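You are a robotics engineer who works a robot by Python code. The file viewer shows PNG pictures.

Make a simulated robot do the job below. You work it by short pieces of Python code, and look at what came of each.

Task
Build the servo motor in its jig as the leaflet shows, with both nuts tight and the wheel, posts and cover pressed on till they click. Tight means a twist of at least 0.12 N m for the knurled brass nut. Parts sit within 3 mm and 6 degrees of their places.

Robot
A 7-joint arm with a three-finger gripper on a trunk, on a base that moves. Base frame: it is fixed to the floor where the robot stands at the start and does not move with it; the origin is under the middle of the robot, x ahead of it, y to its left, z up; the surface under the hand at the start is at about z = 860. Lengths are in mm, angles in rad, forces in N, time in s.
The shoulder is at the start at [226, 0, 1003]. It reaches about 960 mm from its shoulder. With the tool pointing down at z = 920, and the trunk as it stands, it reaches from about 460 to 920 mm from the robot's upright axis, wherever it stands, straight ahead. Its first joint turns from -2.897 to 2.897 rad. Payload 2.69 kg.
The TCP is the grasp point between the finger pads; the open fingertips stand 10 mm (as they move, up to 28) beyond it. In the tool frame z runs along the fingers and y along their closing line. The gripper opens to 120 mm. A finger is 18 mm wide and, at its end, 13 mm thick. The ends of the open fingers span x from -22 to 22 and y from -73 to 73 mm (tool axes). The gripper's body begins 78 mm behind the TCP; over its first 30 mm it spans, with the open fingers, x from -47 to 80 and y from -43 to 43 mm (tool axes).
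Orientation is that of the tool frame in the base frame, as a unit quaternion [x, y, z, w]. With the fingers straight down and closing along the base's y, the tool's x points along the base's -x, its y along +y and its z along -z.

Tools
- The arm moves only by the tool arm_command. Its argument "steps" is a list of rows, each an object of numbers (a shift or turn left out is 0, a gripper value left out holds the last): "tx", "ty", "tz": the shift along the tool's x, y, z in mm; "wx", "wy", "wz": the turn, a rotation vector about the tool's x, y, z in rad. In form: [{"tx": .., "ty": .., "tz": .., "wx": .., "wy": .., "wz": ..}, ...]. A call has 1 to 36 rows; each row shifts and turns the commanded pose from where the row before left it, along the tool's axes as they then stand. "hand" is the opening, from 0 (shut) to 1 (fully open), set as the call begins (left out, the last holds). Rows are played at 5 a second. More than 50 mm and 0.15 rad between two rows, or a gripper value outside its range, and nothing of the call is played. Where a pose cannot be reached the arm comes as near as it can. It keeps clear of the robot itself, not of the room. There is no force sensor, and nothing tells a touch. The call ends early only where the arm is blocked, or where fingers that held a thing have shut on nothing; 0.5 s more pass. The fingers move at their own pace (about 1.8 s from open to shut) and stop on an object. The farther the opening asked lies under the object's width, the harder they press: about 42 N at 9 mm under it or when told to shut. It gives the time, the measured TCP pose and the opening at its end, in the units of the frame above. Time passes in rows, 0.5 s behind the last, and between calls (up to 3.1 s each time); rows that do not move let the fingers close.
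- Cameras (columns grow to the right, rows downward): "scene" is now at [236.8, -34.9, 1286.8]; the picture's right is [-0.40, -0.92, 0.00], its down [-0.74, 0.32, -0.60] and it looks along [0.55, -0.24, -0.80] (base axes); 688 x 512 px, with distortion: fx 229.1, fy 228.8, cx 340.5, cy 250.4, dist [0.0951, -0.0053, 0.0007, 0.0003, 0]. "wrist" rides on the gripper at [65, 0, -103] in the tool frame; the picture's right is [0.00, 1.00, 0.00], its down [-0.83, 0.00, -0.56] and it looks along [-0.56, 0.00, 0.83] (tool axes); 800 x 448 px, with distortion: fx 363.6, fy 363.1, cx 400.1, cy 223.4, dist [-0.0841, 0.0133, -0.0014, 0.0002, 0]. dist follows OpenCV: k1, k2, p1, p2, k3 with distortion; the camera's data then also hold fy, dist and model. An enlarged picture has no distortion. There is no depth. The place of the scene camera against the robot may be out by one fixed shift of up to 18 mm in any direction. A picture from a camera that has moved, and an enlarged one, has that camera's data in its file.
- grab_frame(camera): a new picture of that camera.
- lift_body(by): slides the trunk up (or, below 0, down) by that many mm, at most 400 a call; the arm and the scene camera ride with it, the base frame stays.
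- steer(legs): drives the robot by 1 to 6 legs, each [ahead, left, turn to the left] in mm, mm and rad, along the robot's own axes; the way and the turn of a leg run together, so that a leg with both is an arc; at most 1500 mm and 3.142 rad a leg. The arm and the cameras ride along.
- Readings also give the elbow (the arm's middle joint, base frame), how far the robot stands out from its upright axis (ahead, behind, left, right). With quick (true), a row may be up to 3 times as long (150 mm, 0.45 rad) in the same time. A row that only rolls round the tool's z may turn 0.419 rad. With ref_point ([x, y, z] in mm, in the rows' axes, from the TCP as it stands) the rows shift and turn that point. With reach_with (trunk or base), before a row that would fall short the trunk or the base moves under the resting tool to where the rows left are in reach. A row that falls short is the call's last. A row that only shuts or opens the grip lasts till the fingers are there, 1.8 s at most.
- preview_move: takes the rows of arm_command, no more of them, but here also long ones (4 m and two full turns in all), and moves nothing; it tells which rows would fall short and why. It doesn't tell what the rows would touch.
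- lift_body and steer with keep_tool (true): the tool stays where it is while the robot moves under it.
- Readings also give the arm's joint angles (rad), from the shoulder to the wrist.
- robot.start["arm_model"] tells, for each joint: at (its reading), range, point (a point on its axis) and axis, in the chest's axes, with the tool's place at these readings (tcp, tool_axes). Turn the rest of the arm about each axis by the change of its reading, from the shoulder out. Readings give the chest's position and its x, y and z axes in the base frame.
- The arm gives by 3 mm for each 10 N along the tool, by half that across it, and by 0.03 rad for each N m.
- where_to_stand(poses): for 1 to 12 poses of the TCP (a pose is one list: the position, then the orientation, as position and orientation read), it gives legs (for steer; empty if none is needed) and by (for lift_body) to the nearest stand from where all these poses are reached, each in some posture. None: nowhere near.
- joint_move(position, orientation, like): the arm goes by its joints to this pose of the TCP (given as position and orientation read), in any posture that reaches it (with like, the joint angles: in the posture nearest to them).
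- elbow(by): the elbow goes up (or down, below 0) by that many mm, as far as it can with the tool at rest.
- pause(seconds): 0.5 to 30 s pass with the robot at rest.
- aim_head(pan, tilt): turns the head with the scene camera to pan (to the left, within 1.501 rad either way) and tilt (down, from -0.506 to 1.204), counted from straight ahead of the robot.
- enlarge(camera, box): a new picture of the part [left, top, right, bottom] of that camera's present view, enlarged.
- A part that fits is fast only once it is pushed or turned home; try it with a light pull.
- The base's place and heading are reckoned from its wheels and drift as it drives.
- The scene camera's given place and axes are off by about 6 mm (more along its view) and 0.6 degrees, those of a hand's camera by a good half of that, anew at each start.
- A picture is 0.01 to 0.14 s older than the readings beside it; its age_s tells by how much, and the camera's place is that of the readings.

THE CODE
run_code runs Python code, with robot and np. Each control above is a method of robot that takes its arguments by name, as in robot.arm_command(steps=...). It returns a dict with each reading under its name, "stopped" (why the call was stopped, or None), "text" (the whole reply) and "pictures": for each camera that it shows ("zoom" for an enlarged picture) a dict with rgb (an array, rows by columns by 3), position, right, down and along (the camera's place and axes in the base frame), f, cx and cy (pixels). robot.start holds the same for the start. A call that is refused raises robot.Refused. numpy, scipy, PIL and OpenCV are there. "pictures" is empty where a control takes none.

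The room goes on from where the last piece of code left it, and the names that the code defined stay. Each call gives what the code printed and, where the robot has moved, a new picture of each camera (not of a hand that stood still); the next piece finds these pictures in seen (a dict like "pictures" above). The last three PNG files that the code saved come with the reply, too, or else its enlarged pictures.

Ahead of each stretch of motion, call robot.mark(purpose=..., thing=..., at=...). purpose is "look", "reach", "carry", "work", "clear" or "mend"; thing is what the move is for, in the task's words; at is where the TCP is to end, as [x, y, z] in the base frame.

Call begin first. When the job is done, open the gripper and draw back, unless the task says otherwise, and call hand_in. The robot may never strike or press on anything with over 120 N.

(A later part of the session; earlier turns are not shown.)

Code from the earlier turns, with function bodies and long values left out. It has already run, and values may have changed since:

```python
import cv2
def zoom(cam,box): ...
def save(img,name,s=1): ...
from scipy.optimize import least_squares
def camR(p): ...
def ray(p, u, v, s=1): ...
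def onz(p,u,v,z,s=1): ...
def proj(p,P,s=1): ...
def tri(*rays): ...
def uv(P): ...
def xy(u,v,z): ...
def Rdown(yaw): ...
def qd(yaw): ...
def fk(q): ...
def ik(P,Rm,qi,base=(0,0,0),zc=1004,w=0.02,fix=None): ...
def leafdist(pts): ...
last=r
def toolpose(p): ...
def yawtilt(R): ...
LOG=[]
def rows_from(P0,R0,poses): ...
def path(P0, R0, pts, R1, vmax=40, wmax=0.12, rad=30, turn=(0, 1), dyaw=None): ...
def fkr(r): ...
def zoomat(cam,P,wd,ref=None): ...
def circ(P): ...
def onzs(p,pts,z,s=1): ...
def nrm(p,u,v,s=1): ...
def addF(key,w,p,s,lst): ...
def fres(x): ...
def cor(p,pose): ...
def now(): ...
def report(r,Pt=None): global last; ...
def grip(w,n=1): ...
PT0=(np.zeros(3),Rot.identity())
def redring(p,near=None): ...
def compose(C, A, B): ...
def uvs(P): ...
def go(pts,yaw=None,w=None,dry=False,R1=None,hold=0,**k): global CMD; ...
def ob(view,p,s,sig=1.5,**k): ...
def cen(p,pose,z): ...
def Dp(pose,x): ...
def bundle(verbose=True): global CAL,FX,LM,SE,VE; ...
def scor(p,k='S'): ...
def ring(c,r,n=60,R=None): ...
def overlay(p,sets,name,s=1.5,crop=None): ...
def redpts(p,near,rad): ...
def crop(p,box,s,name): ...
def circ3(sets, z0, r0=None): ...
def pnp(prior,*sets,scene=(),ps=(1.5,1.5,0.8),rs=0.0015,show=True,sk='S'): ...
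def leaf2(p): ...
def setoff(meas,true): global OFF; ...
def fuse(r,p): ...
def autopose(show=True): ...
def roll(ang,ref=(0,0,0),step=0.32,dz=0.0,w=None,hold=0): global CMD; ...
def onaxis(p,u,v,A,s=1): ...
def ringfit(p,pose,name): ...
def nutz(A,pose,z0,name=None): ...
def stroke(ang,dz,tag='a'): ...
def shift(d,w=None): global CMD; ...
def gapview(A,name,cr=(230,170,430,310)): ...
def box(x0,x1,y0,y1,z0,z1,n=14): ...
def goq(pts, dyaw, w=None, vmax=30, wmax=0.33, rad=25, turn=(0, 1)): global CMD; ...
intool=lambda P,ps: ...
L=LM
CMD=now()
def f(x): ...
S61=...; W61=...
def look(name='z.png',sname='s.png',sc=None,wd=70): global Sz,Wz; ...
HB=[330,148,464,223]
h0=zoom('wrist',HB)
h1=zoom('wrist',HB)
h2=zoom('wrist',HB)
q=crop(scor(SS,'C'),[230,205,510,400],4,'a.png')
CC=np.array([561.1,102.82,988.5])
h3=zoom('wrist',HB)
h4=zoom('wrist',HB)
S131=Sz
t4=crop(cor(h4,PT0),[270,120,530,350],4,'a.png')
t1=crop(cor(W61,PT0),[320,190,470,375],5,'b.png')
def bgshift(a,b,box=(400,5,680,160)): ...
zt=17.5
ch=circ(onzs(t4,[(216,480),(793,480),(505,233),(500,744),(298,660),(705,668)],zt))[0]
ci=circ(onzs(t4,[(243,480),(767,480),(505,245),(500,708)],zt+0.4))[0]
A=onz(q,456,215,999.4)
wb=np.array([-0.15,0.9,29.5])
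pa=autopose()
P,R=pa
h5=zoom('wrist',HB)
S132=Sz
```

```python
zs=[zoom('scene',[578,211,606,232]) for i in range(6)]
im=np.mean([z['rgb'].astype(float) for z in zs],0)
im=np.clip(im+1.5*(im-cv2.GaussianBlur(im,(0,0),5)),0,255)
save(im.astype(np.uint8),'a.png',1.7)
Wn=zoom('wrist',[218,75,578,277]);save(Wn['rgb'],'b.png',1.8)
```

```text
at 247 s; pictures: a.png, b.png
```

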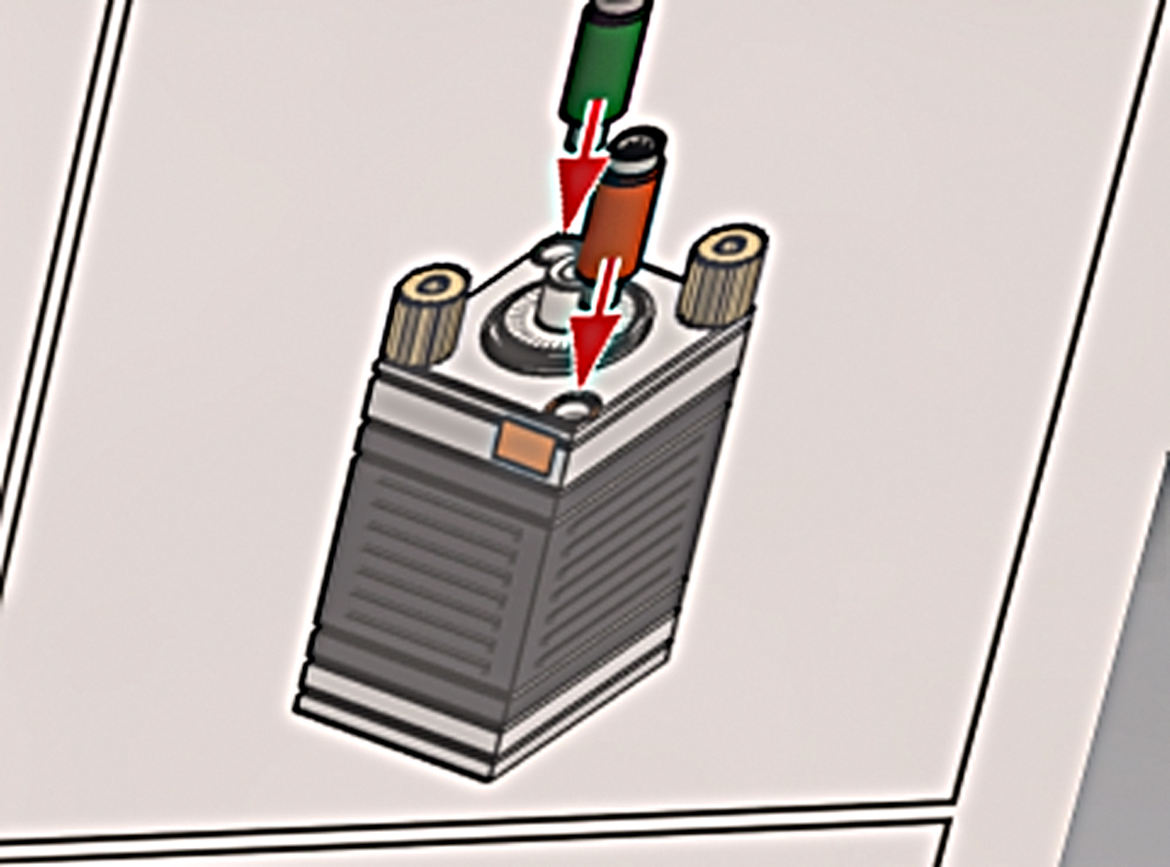

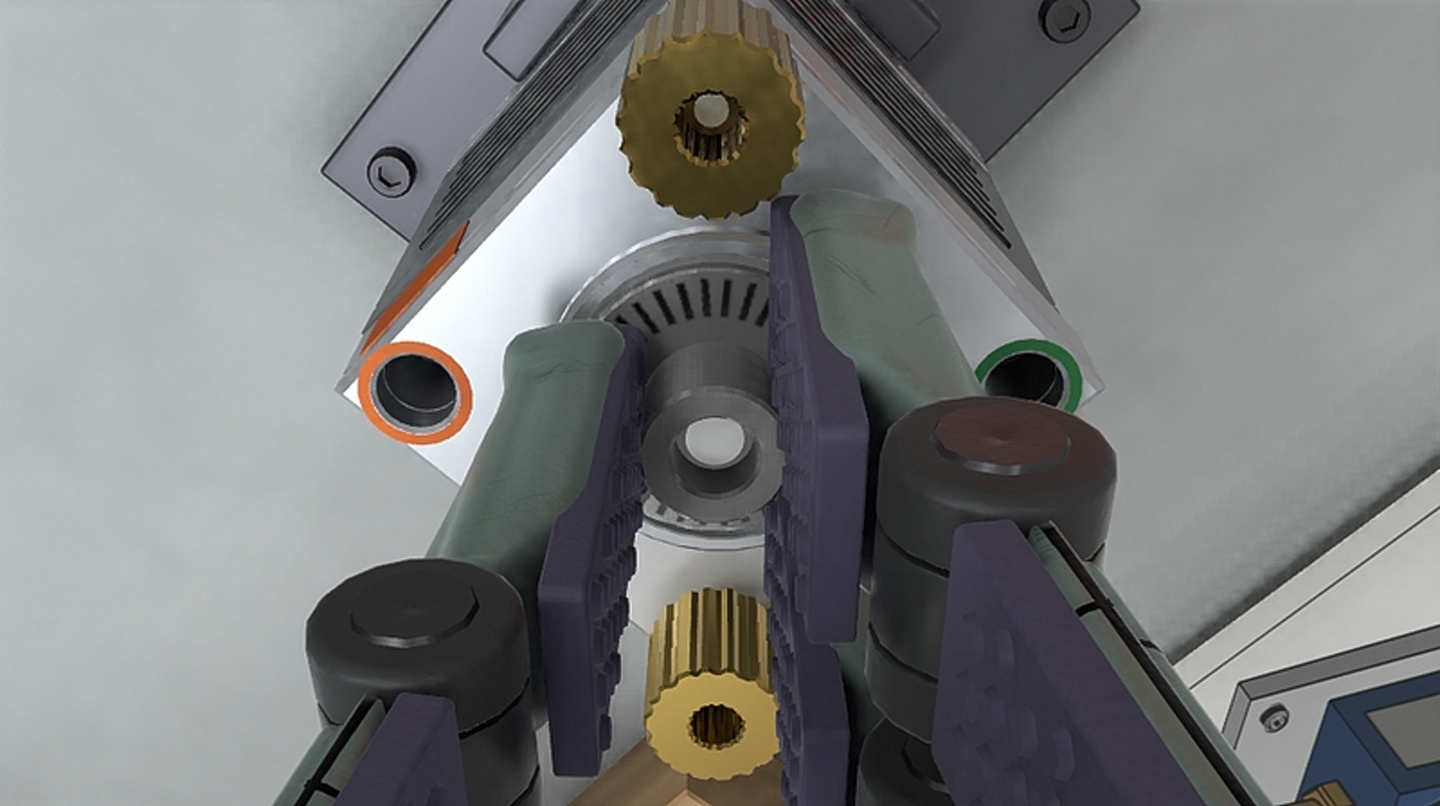

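```python
tn=cor(Wn,PT0)
for z in (15,16,17,18):
    a=onz(tn,711,128,z,1.8);b=onz(tn,717,726,z,1.8);print(z,a.round(2),b.round(2),((a+b)/2).round(2),np.linalg.norm(a-b).round(2))
print('cap centre in tool',R.inv().apply(np.array([561.24,102.82,988.5])-P).round(2))
im2=np.mean([z['rgb'].astype(float) for z in zs],0)[120:220,225:465]
im2=cv2.resize(im2,None,fx=5.5,fy=5.5,interpolation=cv2.INTER_CUBIC).clip(0,255).astype(np.uint8)
save(im2,'a.png')
print(L['orange'],L['green'],uv(L['orange']),uv(L['green']))
for i in (119,120,124):
    print(i,LOG[i][0]['joint angles'],LOG[i][0]["joints allow a turn about the tool's z of"])
```

```text
15 [31.96  0.79 15.  ] [-31.4   1.1  15. ] [ 0.28  0.94 15.  ] 63.36
16 [31.68  0.78 16.  ] [-32.22   1.09  16.  ] [-0.27  0.93 16.  ] 63.9
17 [31.4   0.77 17.  ] [-33.04   1.08  17.  ] [-0.82  0.92 17.  ] 64.45
18 [31.12  0.76 18.  ] [-33.87   1.07  18.  ] [-1.37  0.91 18.  ] 64.99
cap centre in tool [-0.57  1.37 33.07]
[ 572.738 -162.684  923.334] [ 554.993 -203.831  923.368] [590.274  77.917 923.334] [590.312  33.107 923.368]
Traceback (most recent call last):
  File "code118", line 10, in <module>
    print(i,LOG[i][0]['joint angles'],LOG[i][0]["joints allow a turn about the tool's z of"])
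                                      ~~~~~~~~~^^^^^^^^^^^^^^^^^^^^^^^^^^^^^^^^^^^^^^^^^^^^^
KeyError: "joints allow a turn about the tool's z of"
at 247 s; pictures: a.png
```

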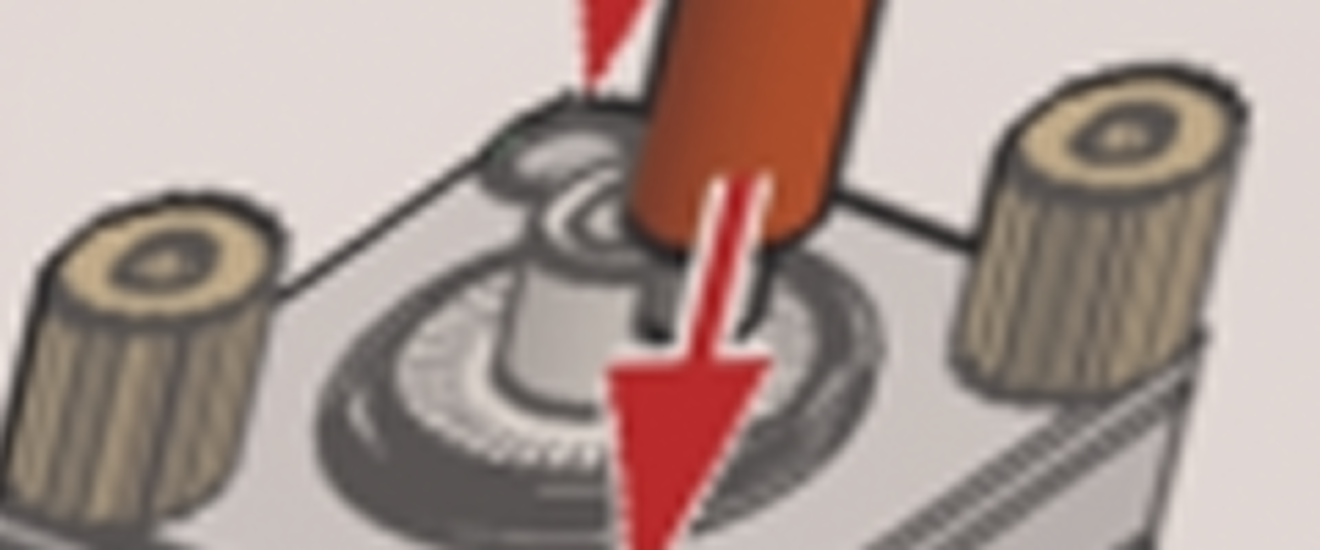

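```python
ra=cor(zoom('wrist',[330,110,464,185]),PT0);rb=cor(zoom('wrist',[330,160,464,235]),PT0)
qa=crop(ra,[150,80,530,290],3.5,'a.png');qb=crop(rb,[260,200,520,350],5,'b.png')
Sx=zoomat('scene',CC+[0,0,3],50,scor(robot.grab_frame(camera='scene')['pictures']['scene'],'C'));qs=crop(scor(Sx,'C'),[190,160,500,350],4,'c.png')
```

```text
at 247 s; pictures: a.png, b.png, c.png
```

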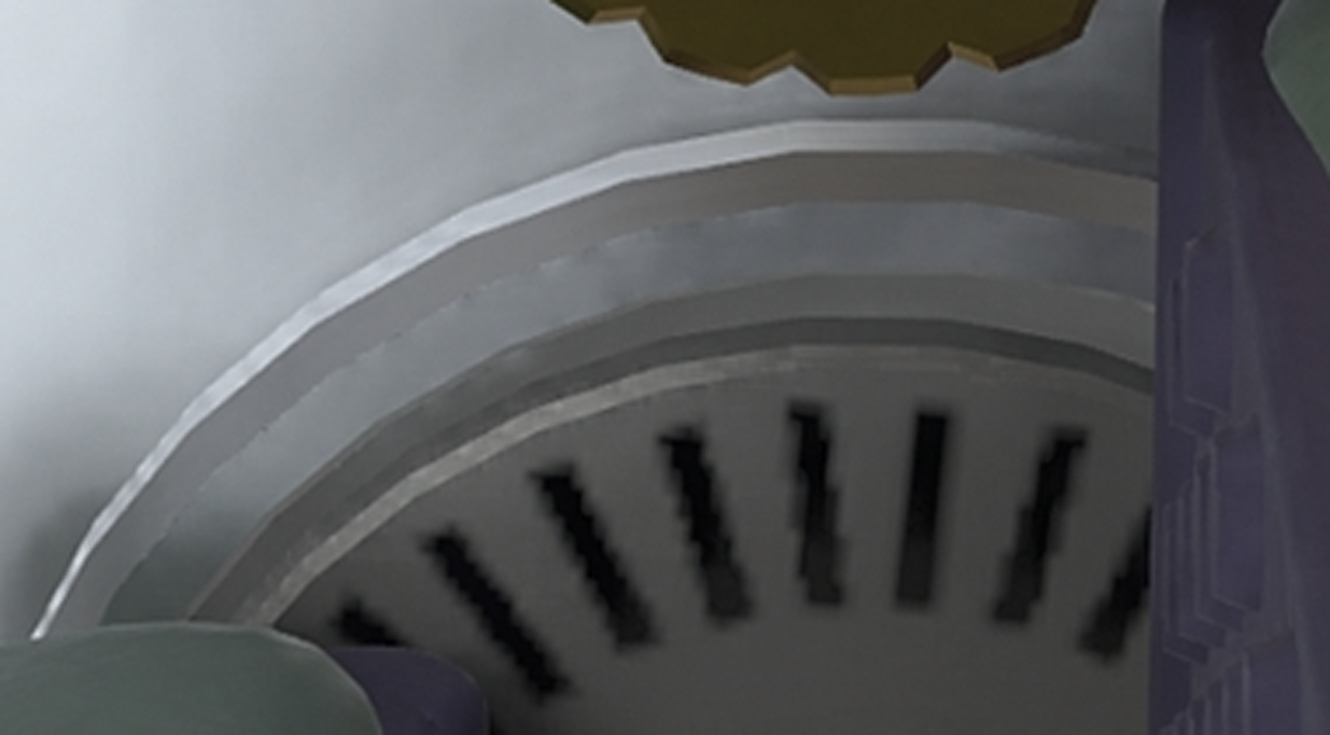

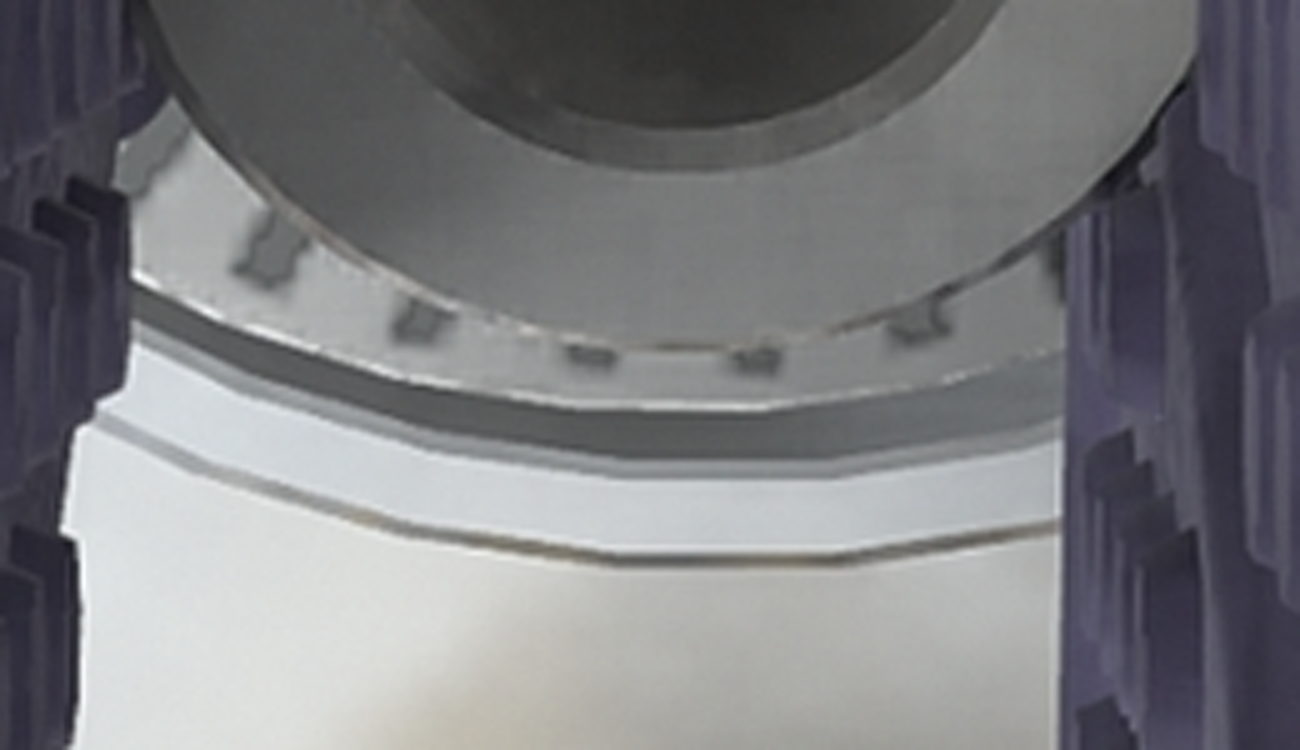

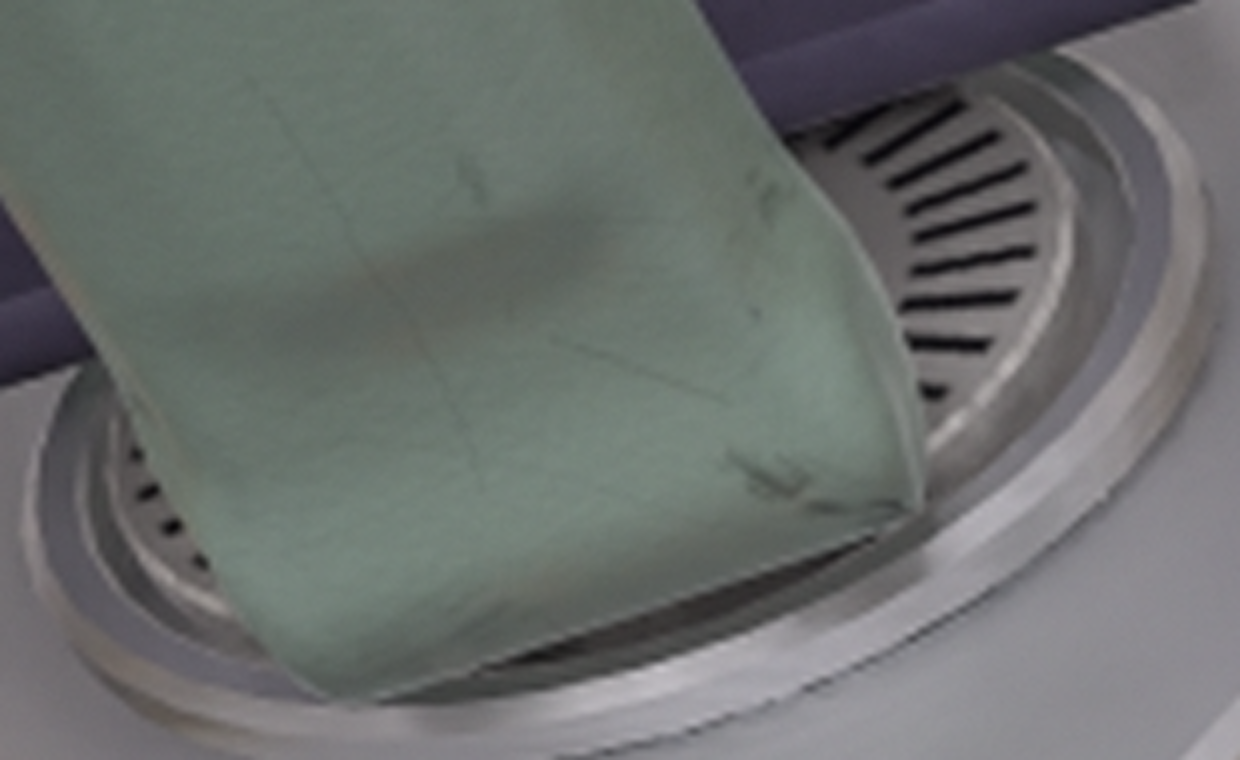

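```python
P,R=pa;Rm=R.as_matrix()
qt=dict(qs);qt['position']=Rm.T@(qs['position']-P)
for k in('right','down','along'): qt[k]=Rm.T@qs[k]
ri=[(qa,1,[(190,615),(270,518),(390,415),(520,345),(660,297),(810,275),(970,275),(1120,297)]),(qb,1,[(130,340),(240,393),(430,450),(620,478),(830,477),(1040,447)])]
ro=[(qa,1,[(105,620),(175,522),(330,375),(470,293),(630,235),(800,203),(970,203),(1140,232)]),(qb,1,[(100,410),(200,458),(400,520),(615,553),(840,553),(1050,520)])]
di=[(qa,1,[(275,622),(410,498),(530,437),(650,393),(800,367),(940,367),(1080,390)]),(qb,1,[(135,270),(330,350),(560,400),(770,400),(960,378)])]
cz=lambda S,z:circ(np.vstack([onzs(p,pts,z,s) for p,s,pts in S]))
for z in (28.5,29,29.5,30): print(z,'ring in',cz(ri,z)[0].round(2),'out',cz(ro,z)[0].round(2))
for z in (27.5,28,28.5): print(z,'disc',cz(di,z)[0].round(2))
sri=(qt,1,[(80,470),(95,550),(150,615),(240,655),(1130,220),(1110,320),(1050,410),(960,490),(1090,125),(1010,65)])
sdi=(qt,1,[(120,470),(140,535),(200,585),(1058,220),(1040,310),(990,380),(935,430),(1030,140),(975,85)])
print(circ3(ri+[sri],29.5),circ3(di+[sdi],28))
print('scene only',cz([sri],29.5)[0].round(2),cz([sdi],28)[0].round(2))
for v in (121,152,203,275,318,347,367): print(v,[onz(qa,880,v,z)[0].round(2) for z in (28,28.3,29.5,30,30.3,32.5)])
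```

```text
28.5 ring in [-0.02  1.44 16.25] out [ 0.    1.49 17.52]
29 ring in [-0.27  1.43 16.31] out [-0.25  1.49 17.59]
29.5 ring in [-0.52  1.43 16.37] out [-0.49  1.48 17.66]
30 ring in [-0.76  1.43 16.43] out [-0.74  1.48 17.72]
27.5 disc [ 0.22  1.   14.6 ]
28 disc [-0.03  0.99 14.66]
28.5 disc [-0.27  0.99 14.71]
(array([-0.63,  1.5 , 29.61, 16.34]), np.float64(0.36)) (array([-0.37,  1.16, 28.53, 14.69]), np.float64(0.38))
scene only [-0.78  1.42 16.26] [-0.65  0.52 14.54]
121 [np.float64(19.16), np.float64(19.05), np.float64(18.63), np.float64(18.46), np.float64(18.35), np.float64(17.58)]
152 [np.float64(18.59), np.float64(18.49), np.float64(18.06), np.float64(17.88), np.float64(17.77), np.float64(16.99)]
203 [np.float64(17.65), np.float64(17.54), np.float64(17.11), np.float64(16.93), np.float64(16.82), np.float64(16.02)]
275 [np.float64(16.31), np.float64(16.2), np.float64(15.75), np.float64(15.57), np.float64(15.45), np.float64(14.63)]
318 [np.float64(15.5), np.float64(15.39), np.float64(14.94), np.float64(14.75), np.float64(14.63), np.float64(13.8)]
347 [np.float64(14.96), np.float64(14.84), np.float64(14.38), np.float64(14.19), np.float64(14.08), np.float64(13.23)]
367 [np.float64(14.58), np.float64(14.46), np.float64(14.0), np.float64(13.81), np.float64(13.69), np.float64(12.84)]
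at 247 s; pictures: none, as the robot has not moved
```

```python
def shaftpos(h):
    g=h['rgb'].astype(float).mean(2);g=cv2.GaussianBlur(g,(0,0),0.7)
    from scipy.ndimage import map_coordinates
    out=[]
    for c0,r0,r1,angs in(((397,212),36,52,np.radians(np.r_[-10:50:4,130:190:4])),):
        pts=[]
        for a in angs:
            rr=np.arange(r0,r1,0.1);pr=map_coordinates(g,[c0[1]+rr*np.sin(a)*0.9,c0[0]+rr*np.cos(a)],order=3);k=np.argmin(np.gradient(pr));pts.append((c0[0]+rr[k]*np.cos(a),c0[1]/0.9+rr[k]*np.sin(a)))
        x=circ(pts)[0];out+=[x[0],x[1]*0.9,x[2]]
    return np.round(out,2)
for n,h in dict(h0=h0,h1=h1,h3=h3,h4=h4,h5=h5).items(): print(n,shaftpos(h),'hub',bgshift(h4,h,(300,10,470,165)))
save(np.hstack([h['rgb'][160:320,315:480] for h in (h1,h2,h3,h4)]),'a.png',2.4)
```

```text
h0 [396.14 211.96  44.93] hub [-0.28  0.03]
h1 [396.53 211.88  45.01] hub [-0.17  0.08]
h3 [396.02 209.92  44.9 ] hub [-0.11 -0.09]
h4 [396.42 211.95  45.  ] hub [-0. -0.]
h5 [396.06 212.11  44.99] hub [ 0.05 -0.06]
at 247 s; pictures: a.png
```

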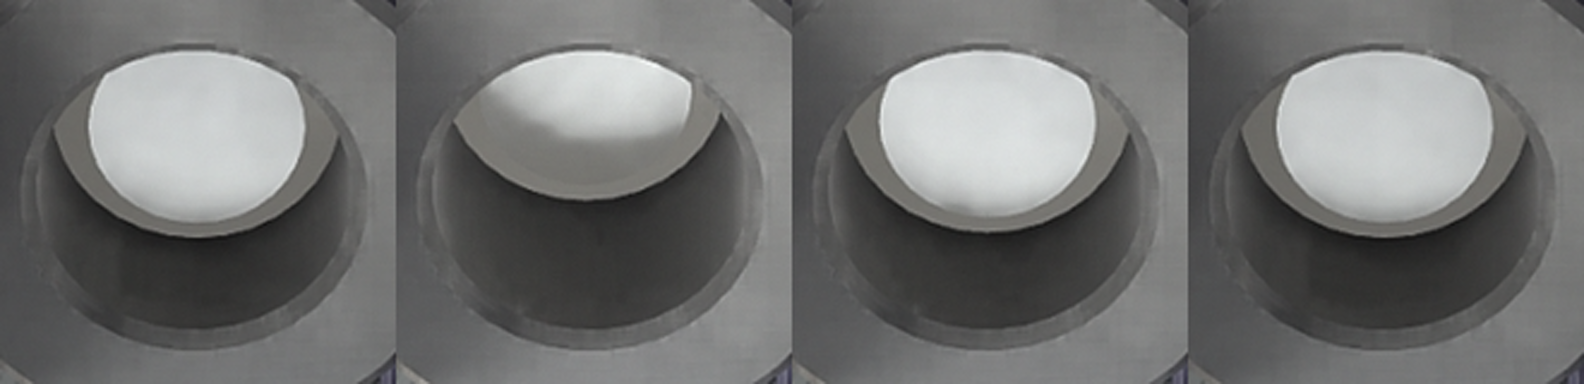

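```python
robot.mark(purpose='clear',thing='encoder wheel',at=[560.5,103,1060])
grip(26)
h6=zoom('wrist',HB);save(h6['rgb'],'a.png',1.5)
print(last['grip_width'])
if last['grip_width']>22:
    robot.mark(purpose='reach',thing='green post',at=[555.0,-203.8,935.0])
    go([[560.5,103.5,1075],[555,-203.8,1030],[555,-203.8,962]],yaw=-1.234,vmax=36,rad=28)
    ps63=now();W63=zoom('wrist',[258,68,538,225]);save(W63['rgb'],'z.png',1.5)
    S63=zoomat('scene',L['green']+[5,15,-5],70,scor(robot.grab_frame(camera='scene')['pictures']['scene'],'C'));save(S63['rgb'],'s.png',1.5)
```

```text
# 133 t 247.4 stopped None | P [ 560.66  103.56 1021.55] uv [ 473.5  317.5 1021.5] yaw/tilt [-1.238  0.001  0.003] grip 26.2 | err None
   fk [ 559.97  110.42 1021.14] [-1.229 -0.     0.001] read-fk [0.7 1.8 1.2] cam-fk [0.1 0.8 0.1] q [-0.023, 2.028, -1.295, 1.686, -1.075, 1.763, -0.586] trunk 32.0
26.2
# 134 t 250.8 stopped None | P [ 556.36 -204.34  960.24] uv [591.8  33.2 960.2] yaw/tilt [-1.239  0.001  0.004] grip 26.2 | err [ 1.36 -0.54 -1.76]
   fk [ 559.93 -196.83  959.61] [-1.229 -0.001  0.001] read-fk [-0.7  0.3  0.9] cam-fk [-0.2  0.2  1. ] q [0.749, 1.838, -1.236, 1.946, -1.192, 1.77, -1.127] trunk 32.0
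at 251 s; pictures: scene, wrist, a.png, z.png, s.png
```

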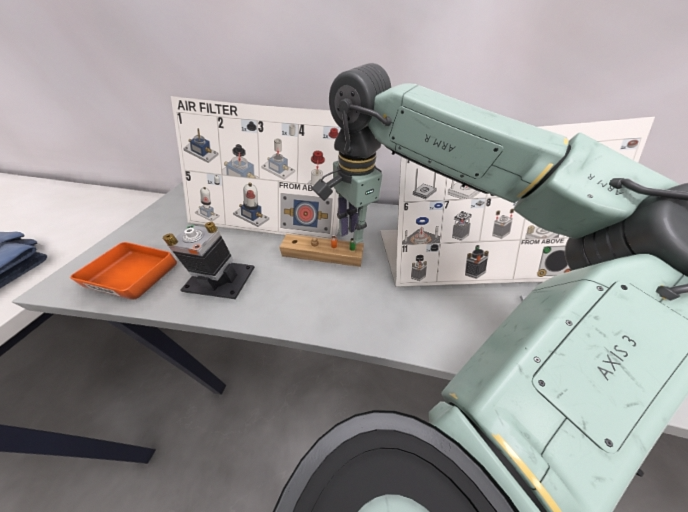

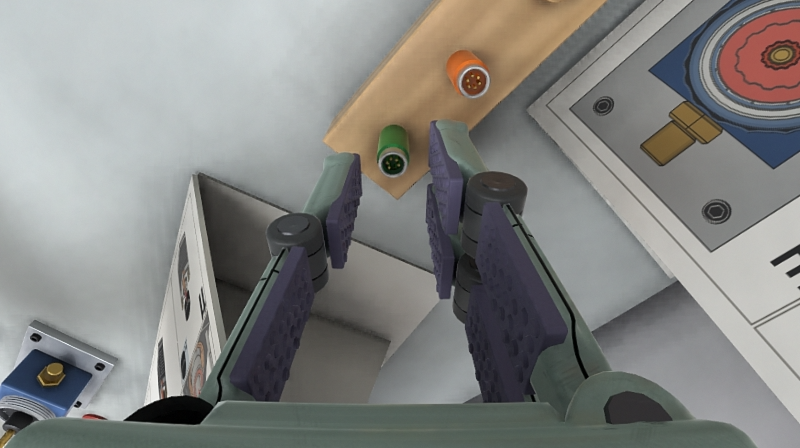

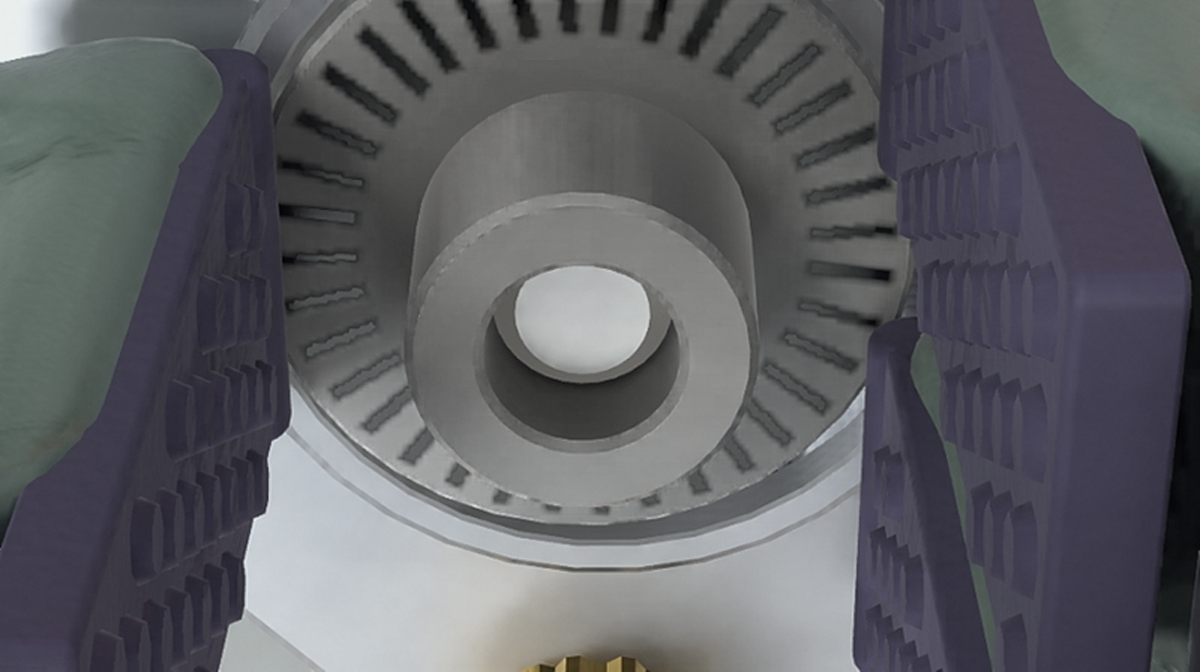

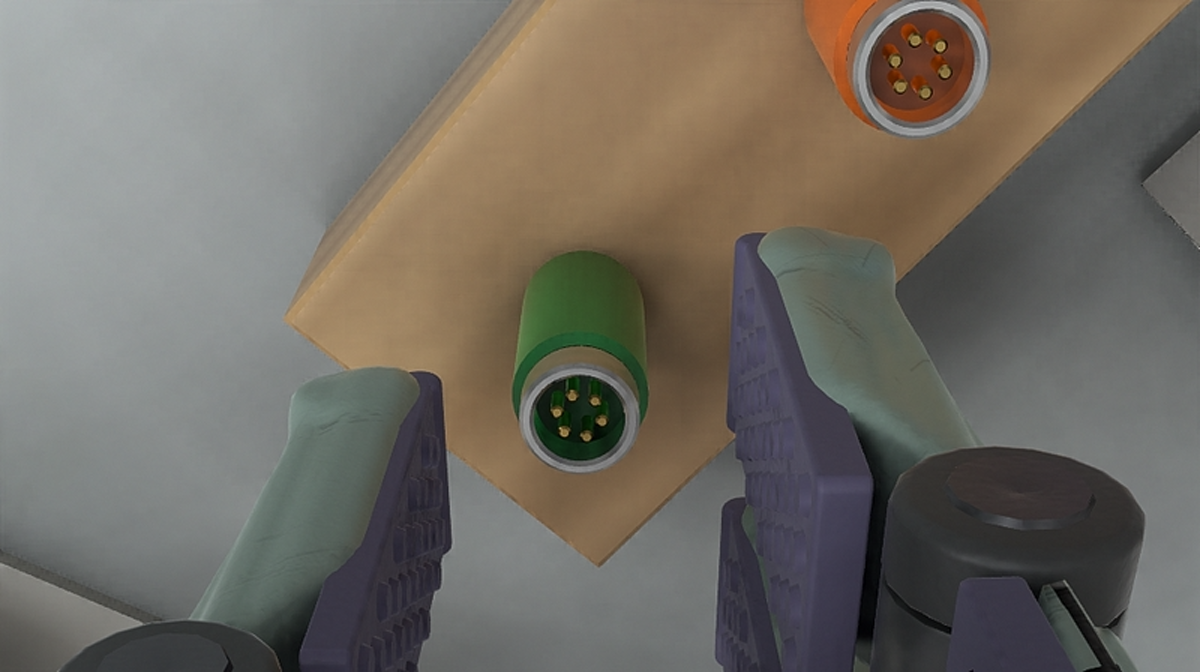

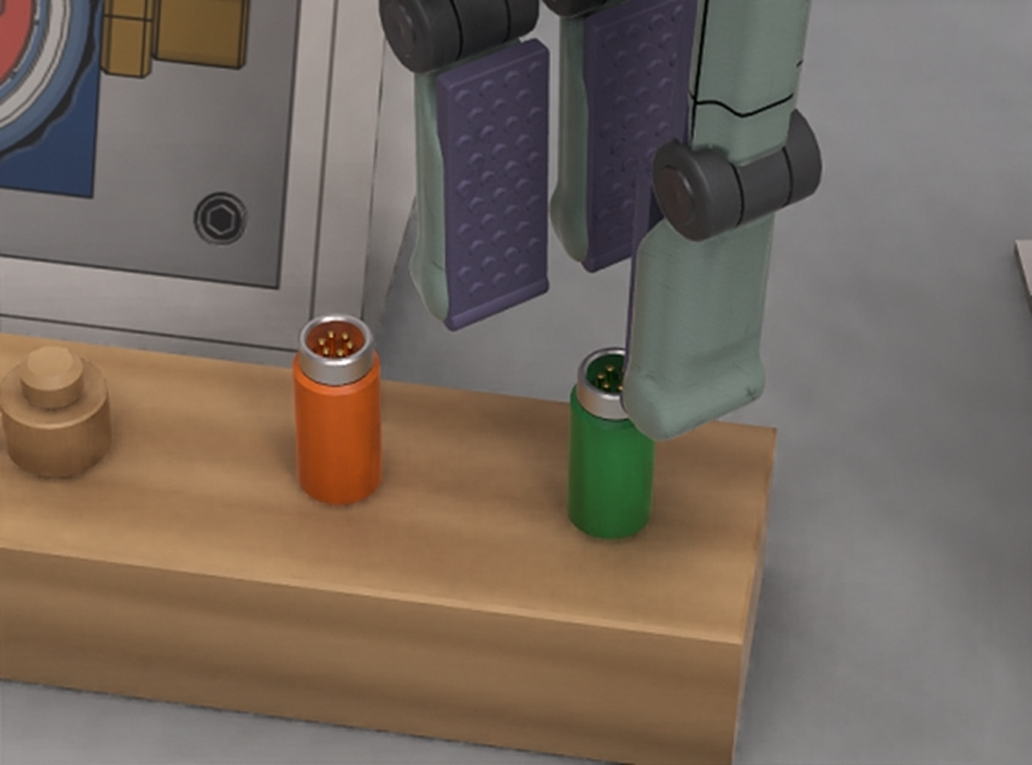

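```python
def totool(c,pose):
    P,R=pose;Rm=R.as_matrix();q=dict(c);q['position']=Rm.T@(c['position']-P)
    for k in('right','down','along'): q[k]=Rm.T@c[k]
    return q
def fitshift(c,X,obs,s,k=0.3):
    def f(x):
        q=dict(c);q['position']=c['position']+x;return np.r_[(proj(q,X,s)-np.array(obs)).ravel(),x*k]
    x=least_squares(f,np.zeros(3)).x;print('cam shift',x.round(2),f(x)[:-3].round(1));q=dict(c);q['position']=c['position']+x;return q
tw=cor(W63,PT0);st=totool(scor(S63,'C'),ps63)
st=fitshift(st,np.array([[22.0,13.3,27.2],[4,13.3,27.2],[-3.7,13.3,27.2]]),[(452,330),(549,290),(590,271)],1.5)
G,e=tri(ray(tw,580,418,1.5),ray(st,613,374,1.5));O,e2=tri(ray(tw,921,67,1.5),ray(st,337,340,1.5));print(G.round(2),e,O.round(2),e2,np.linalg.norm(G-O))
P,R=ps63;print(P+R.apply(G),P+R.apply(O))
for z in (35,37,39): print(z,onz(tw,580,418,z,1.5).round(2),np.linalg.norm(onz(tw,580,418,z,1.5)-onz(tw,921,67,z,1.5)))
zb=G[2]+6
print('body top',circ(onzs(tw,[(512,395),(648,395),(581,332),(530,352),(632,352)],zb,1.5))[0])
for dz in (28,30,32):print('body foot',dz,circ(onzs(tw,[(524,292),(545,263),(583,251),(620,263),(641,292)],G[2]+dz,1.5))[0])
print('socket',circ(onzs(tw,[(519,418),(641,418),(580,364),(580,473)],G[2],1.5))[0])
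for dz in (28,30,32):print('foot scene',dz,circ(onzs(st,[(569,513),(580,530),(610,539),(640,529),(651,513)],G[2]+dz,1.5))[0])
```

```text
cam shift [-0.82  1.06 -1.37] [-0.2 -0.1  0.1 -0.9  0.   1. ]
[ 1.03 -0.58 35.95] [0.12, 0.12] [33.96 29.22 35.95] [0.45, 0.45] 44.41680238670884
[ 555.497 -203.414  924.294] [ 572.954 -162.572  924.467]
35 [ 1.61 -0.54 35.  ] 44.41652086339057
37 [ 0.68 -0.58 37.  ] 45.064421949482686
39 [-0.24 -0.62 39.  ] 45.71232303557477
body top [ 0.811 -0.616  6.99 ]
body foot 28 [ 1.542 -0.68   7.022]
body foot 30 [ 0.779 -0.714  7.107]
body foot 32 [ 0.016 -0.749  7.191]
socket [ 0.99  -0.56   5.968]
foot scene 28 [ 1.668 -2.485  6.678]
foot scene 30 [ 0.496 -0.868  6.712]
foot scene 32 [-0.677  0.75   6.747]
at 251 s; pictures: none, as the robot has not moved
```

```python
P,R=ps63
d=R.apply([0.9,-0.9,0]);d[2]=0;print(d)
go([CMD[0]+d+[0,0,-6],CMD[0]+d+[0,0,-31.0]],vmax=10,rad=3)
ps64=now();W64=zoom('wrist',[258,98,538,255]);save(W64['rgb'],'z.png',1.5)
S64=zoomat('scene',L['green']+[5,15,-5],70,scor(robot.grab_frame(camera='scene')['pictures']['scene'],'C'));save(S64['rgb'],'s.png',1.5)
SM=zoomat('scene',L['rot5'],60,scor(robot.grab_frame(camera='scene')['pictures']['scene'],'C'));save(SM['rgb'],'a.png',1.3)
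```

```text
[-1.144  0.558  0.   ]
# 135 t 252.0 stopped None | P [ 553.35 -203.27  931.1 ] uv [588.6  33.  931.1] yaw/tilt [-1.238  0.     0.003] grip 26.2 | err [-0.51 -0.03  0.1 ]
   fk [ 557.16 -195.8   931.08] [-1.227  0.     0.002] read-fk [-1.1 -0.2 -0.1] cam-fk [-0.6  0.8  0.2] q [0.761, 1.803, -1.279, 1.995, -1.234, 1.73, -1.114] trunk 32.0
at 252 s; pictures: scene, wrist, z.png, s.png, a.png
```

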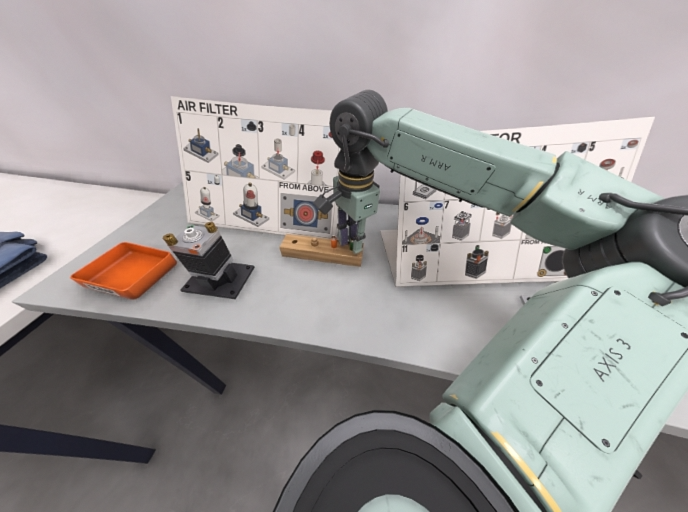

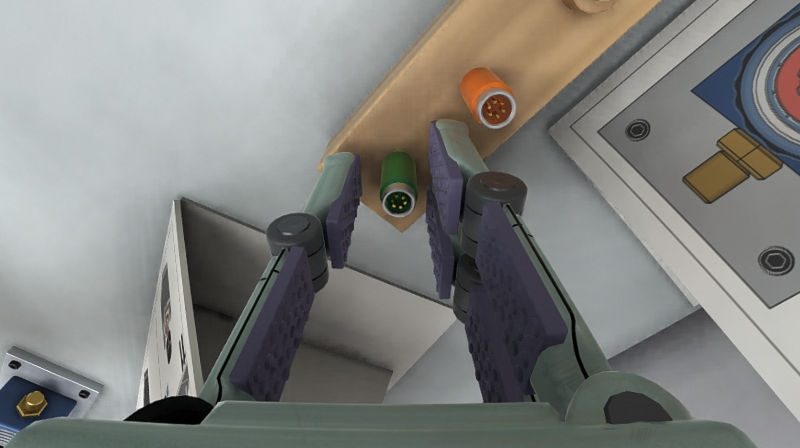

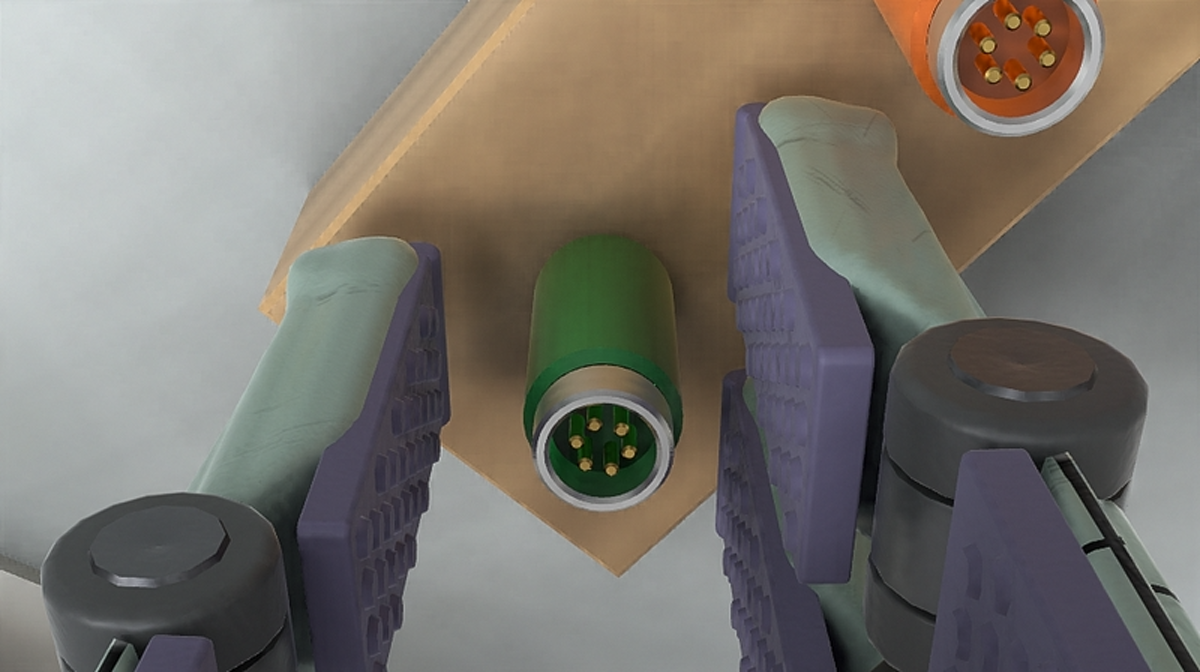

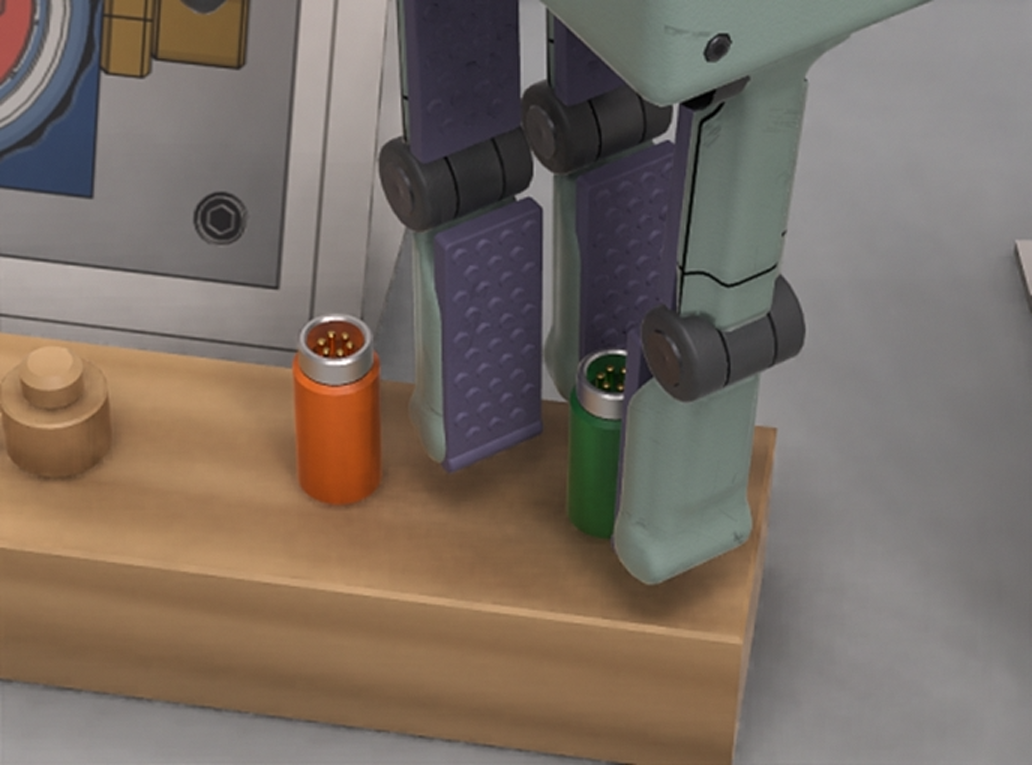

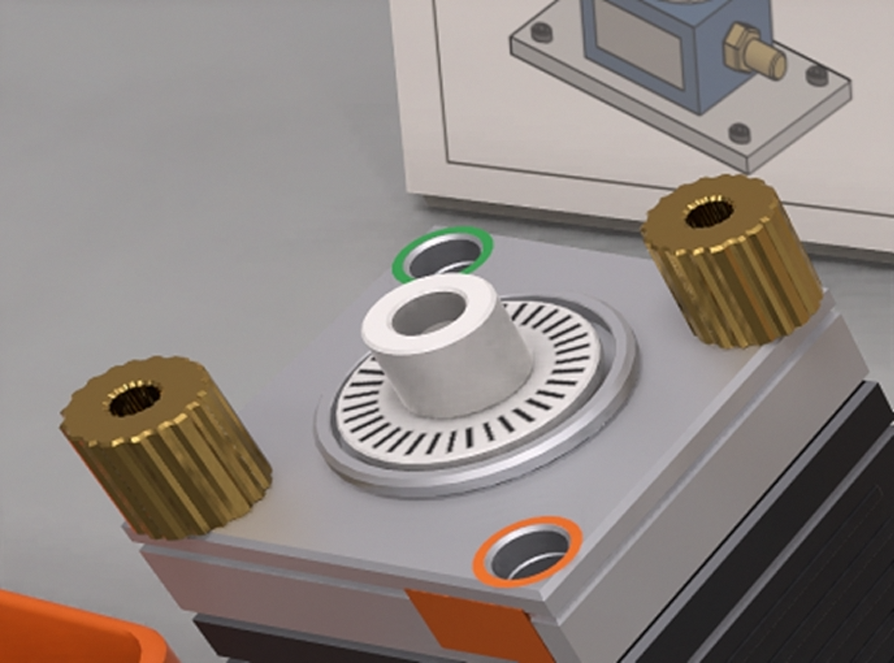

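```python
grip(3)
W65=zoom('wrist',[258,98,538,255]);save(W65['rgb'],'a.png',1.5)
if 11<last['grip_width']<15:
    robot.mark(purpose='carry',thing='green post',at=[591.0,114.0,1025.0])
    c0=CMD[0].copy()
    r=go([c0+[0,0,85],[585,10,1090],[591.3,115.2,1092],[591.3,115.2,1052]],yaw=-2.32,vmax=30,rad=30,turn=(0.15,0.9))
    ps66=now();W66=zoom('wrist',[218,75,578,277]);save(W66['rgb'],'z.png',1.8)
    S66=zoomat('scene',L['nG']+[-15,-5,10],70,scor(robot.grab_frame(camera='scene')['pictures']['scene'],'C'));save(S66['rgb'],'s.png',1.5)
```

```text
# 136 t 253.0 stopped None | P [ 553.13 -203.07  930.96] uv [588.3  33.1 931. ] yaw/tilt [-1.238  0.     0.003] grip 13.2 | err None
   fk [ 556.69 -195.31  930.85] [-1.228 -0.     0.002] read-fk [-0.7 -0.6  0. ] cam-fk [-0.2  0.3  0.3] q [0.761, 1.803, -1.279, 1.997, -1.234, 1.73, -1.112] trunk 32.0
# 137 t 256.8 stopped None | P [ 588.84  114.81 1052.89] uv [ 494.9  339.  1052.9] yaw/tilt [-2.321  0.005  0.001] grip 13.2 | err [-2.46 -0.39  0.89]
   fk [ 587.18  123.34 1053.01] [-2.311  0.004  0.002] read-fk [ 1.6 -1.2 -0. ] cam-fk [ 1.7 -0.2 -0.3] q [-0.105, 2.066, -1.318, 1.508, -1.079, 1.82, 0.414] trunk 32.0
at 257 s; pictures: scene, wrist, a.png, z.png, s.png
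```

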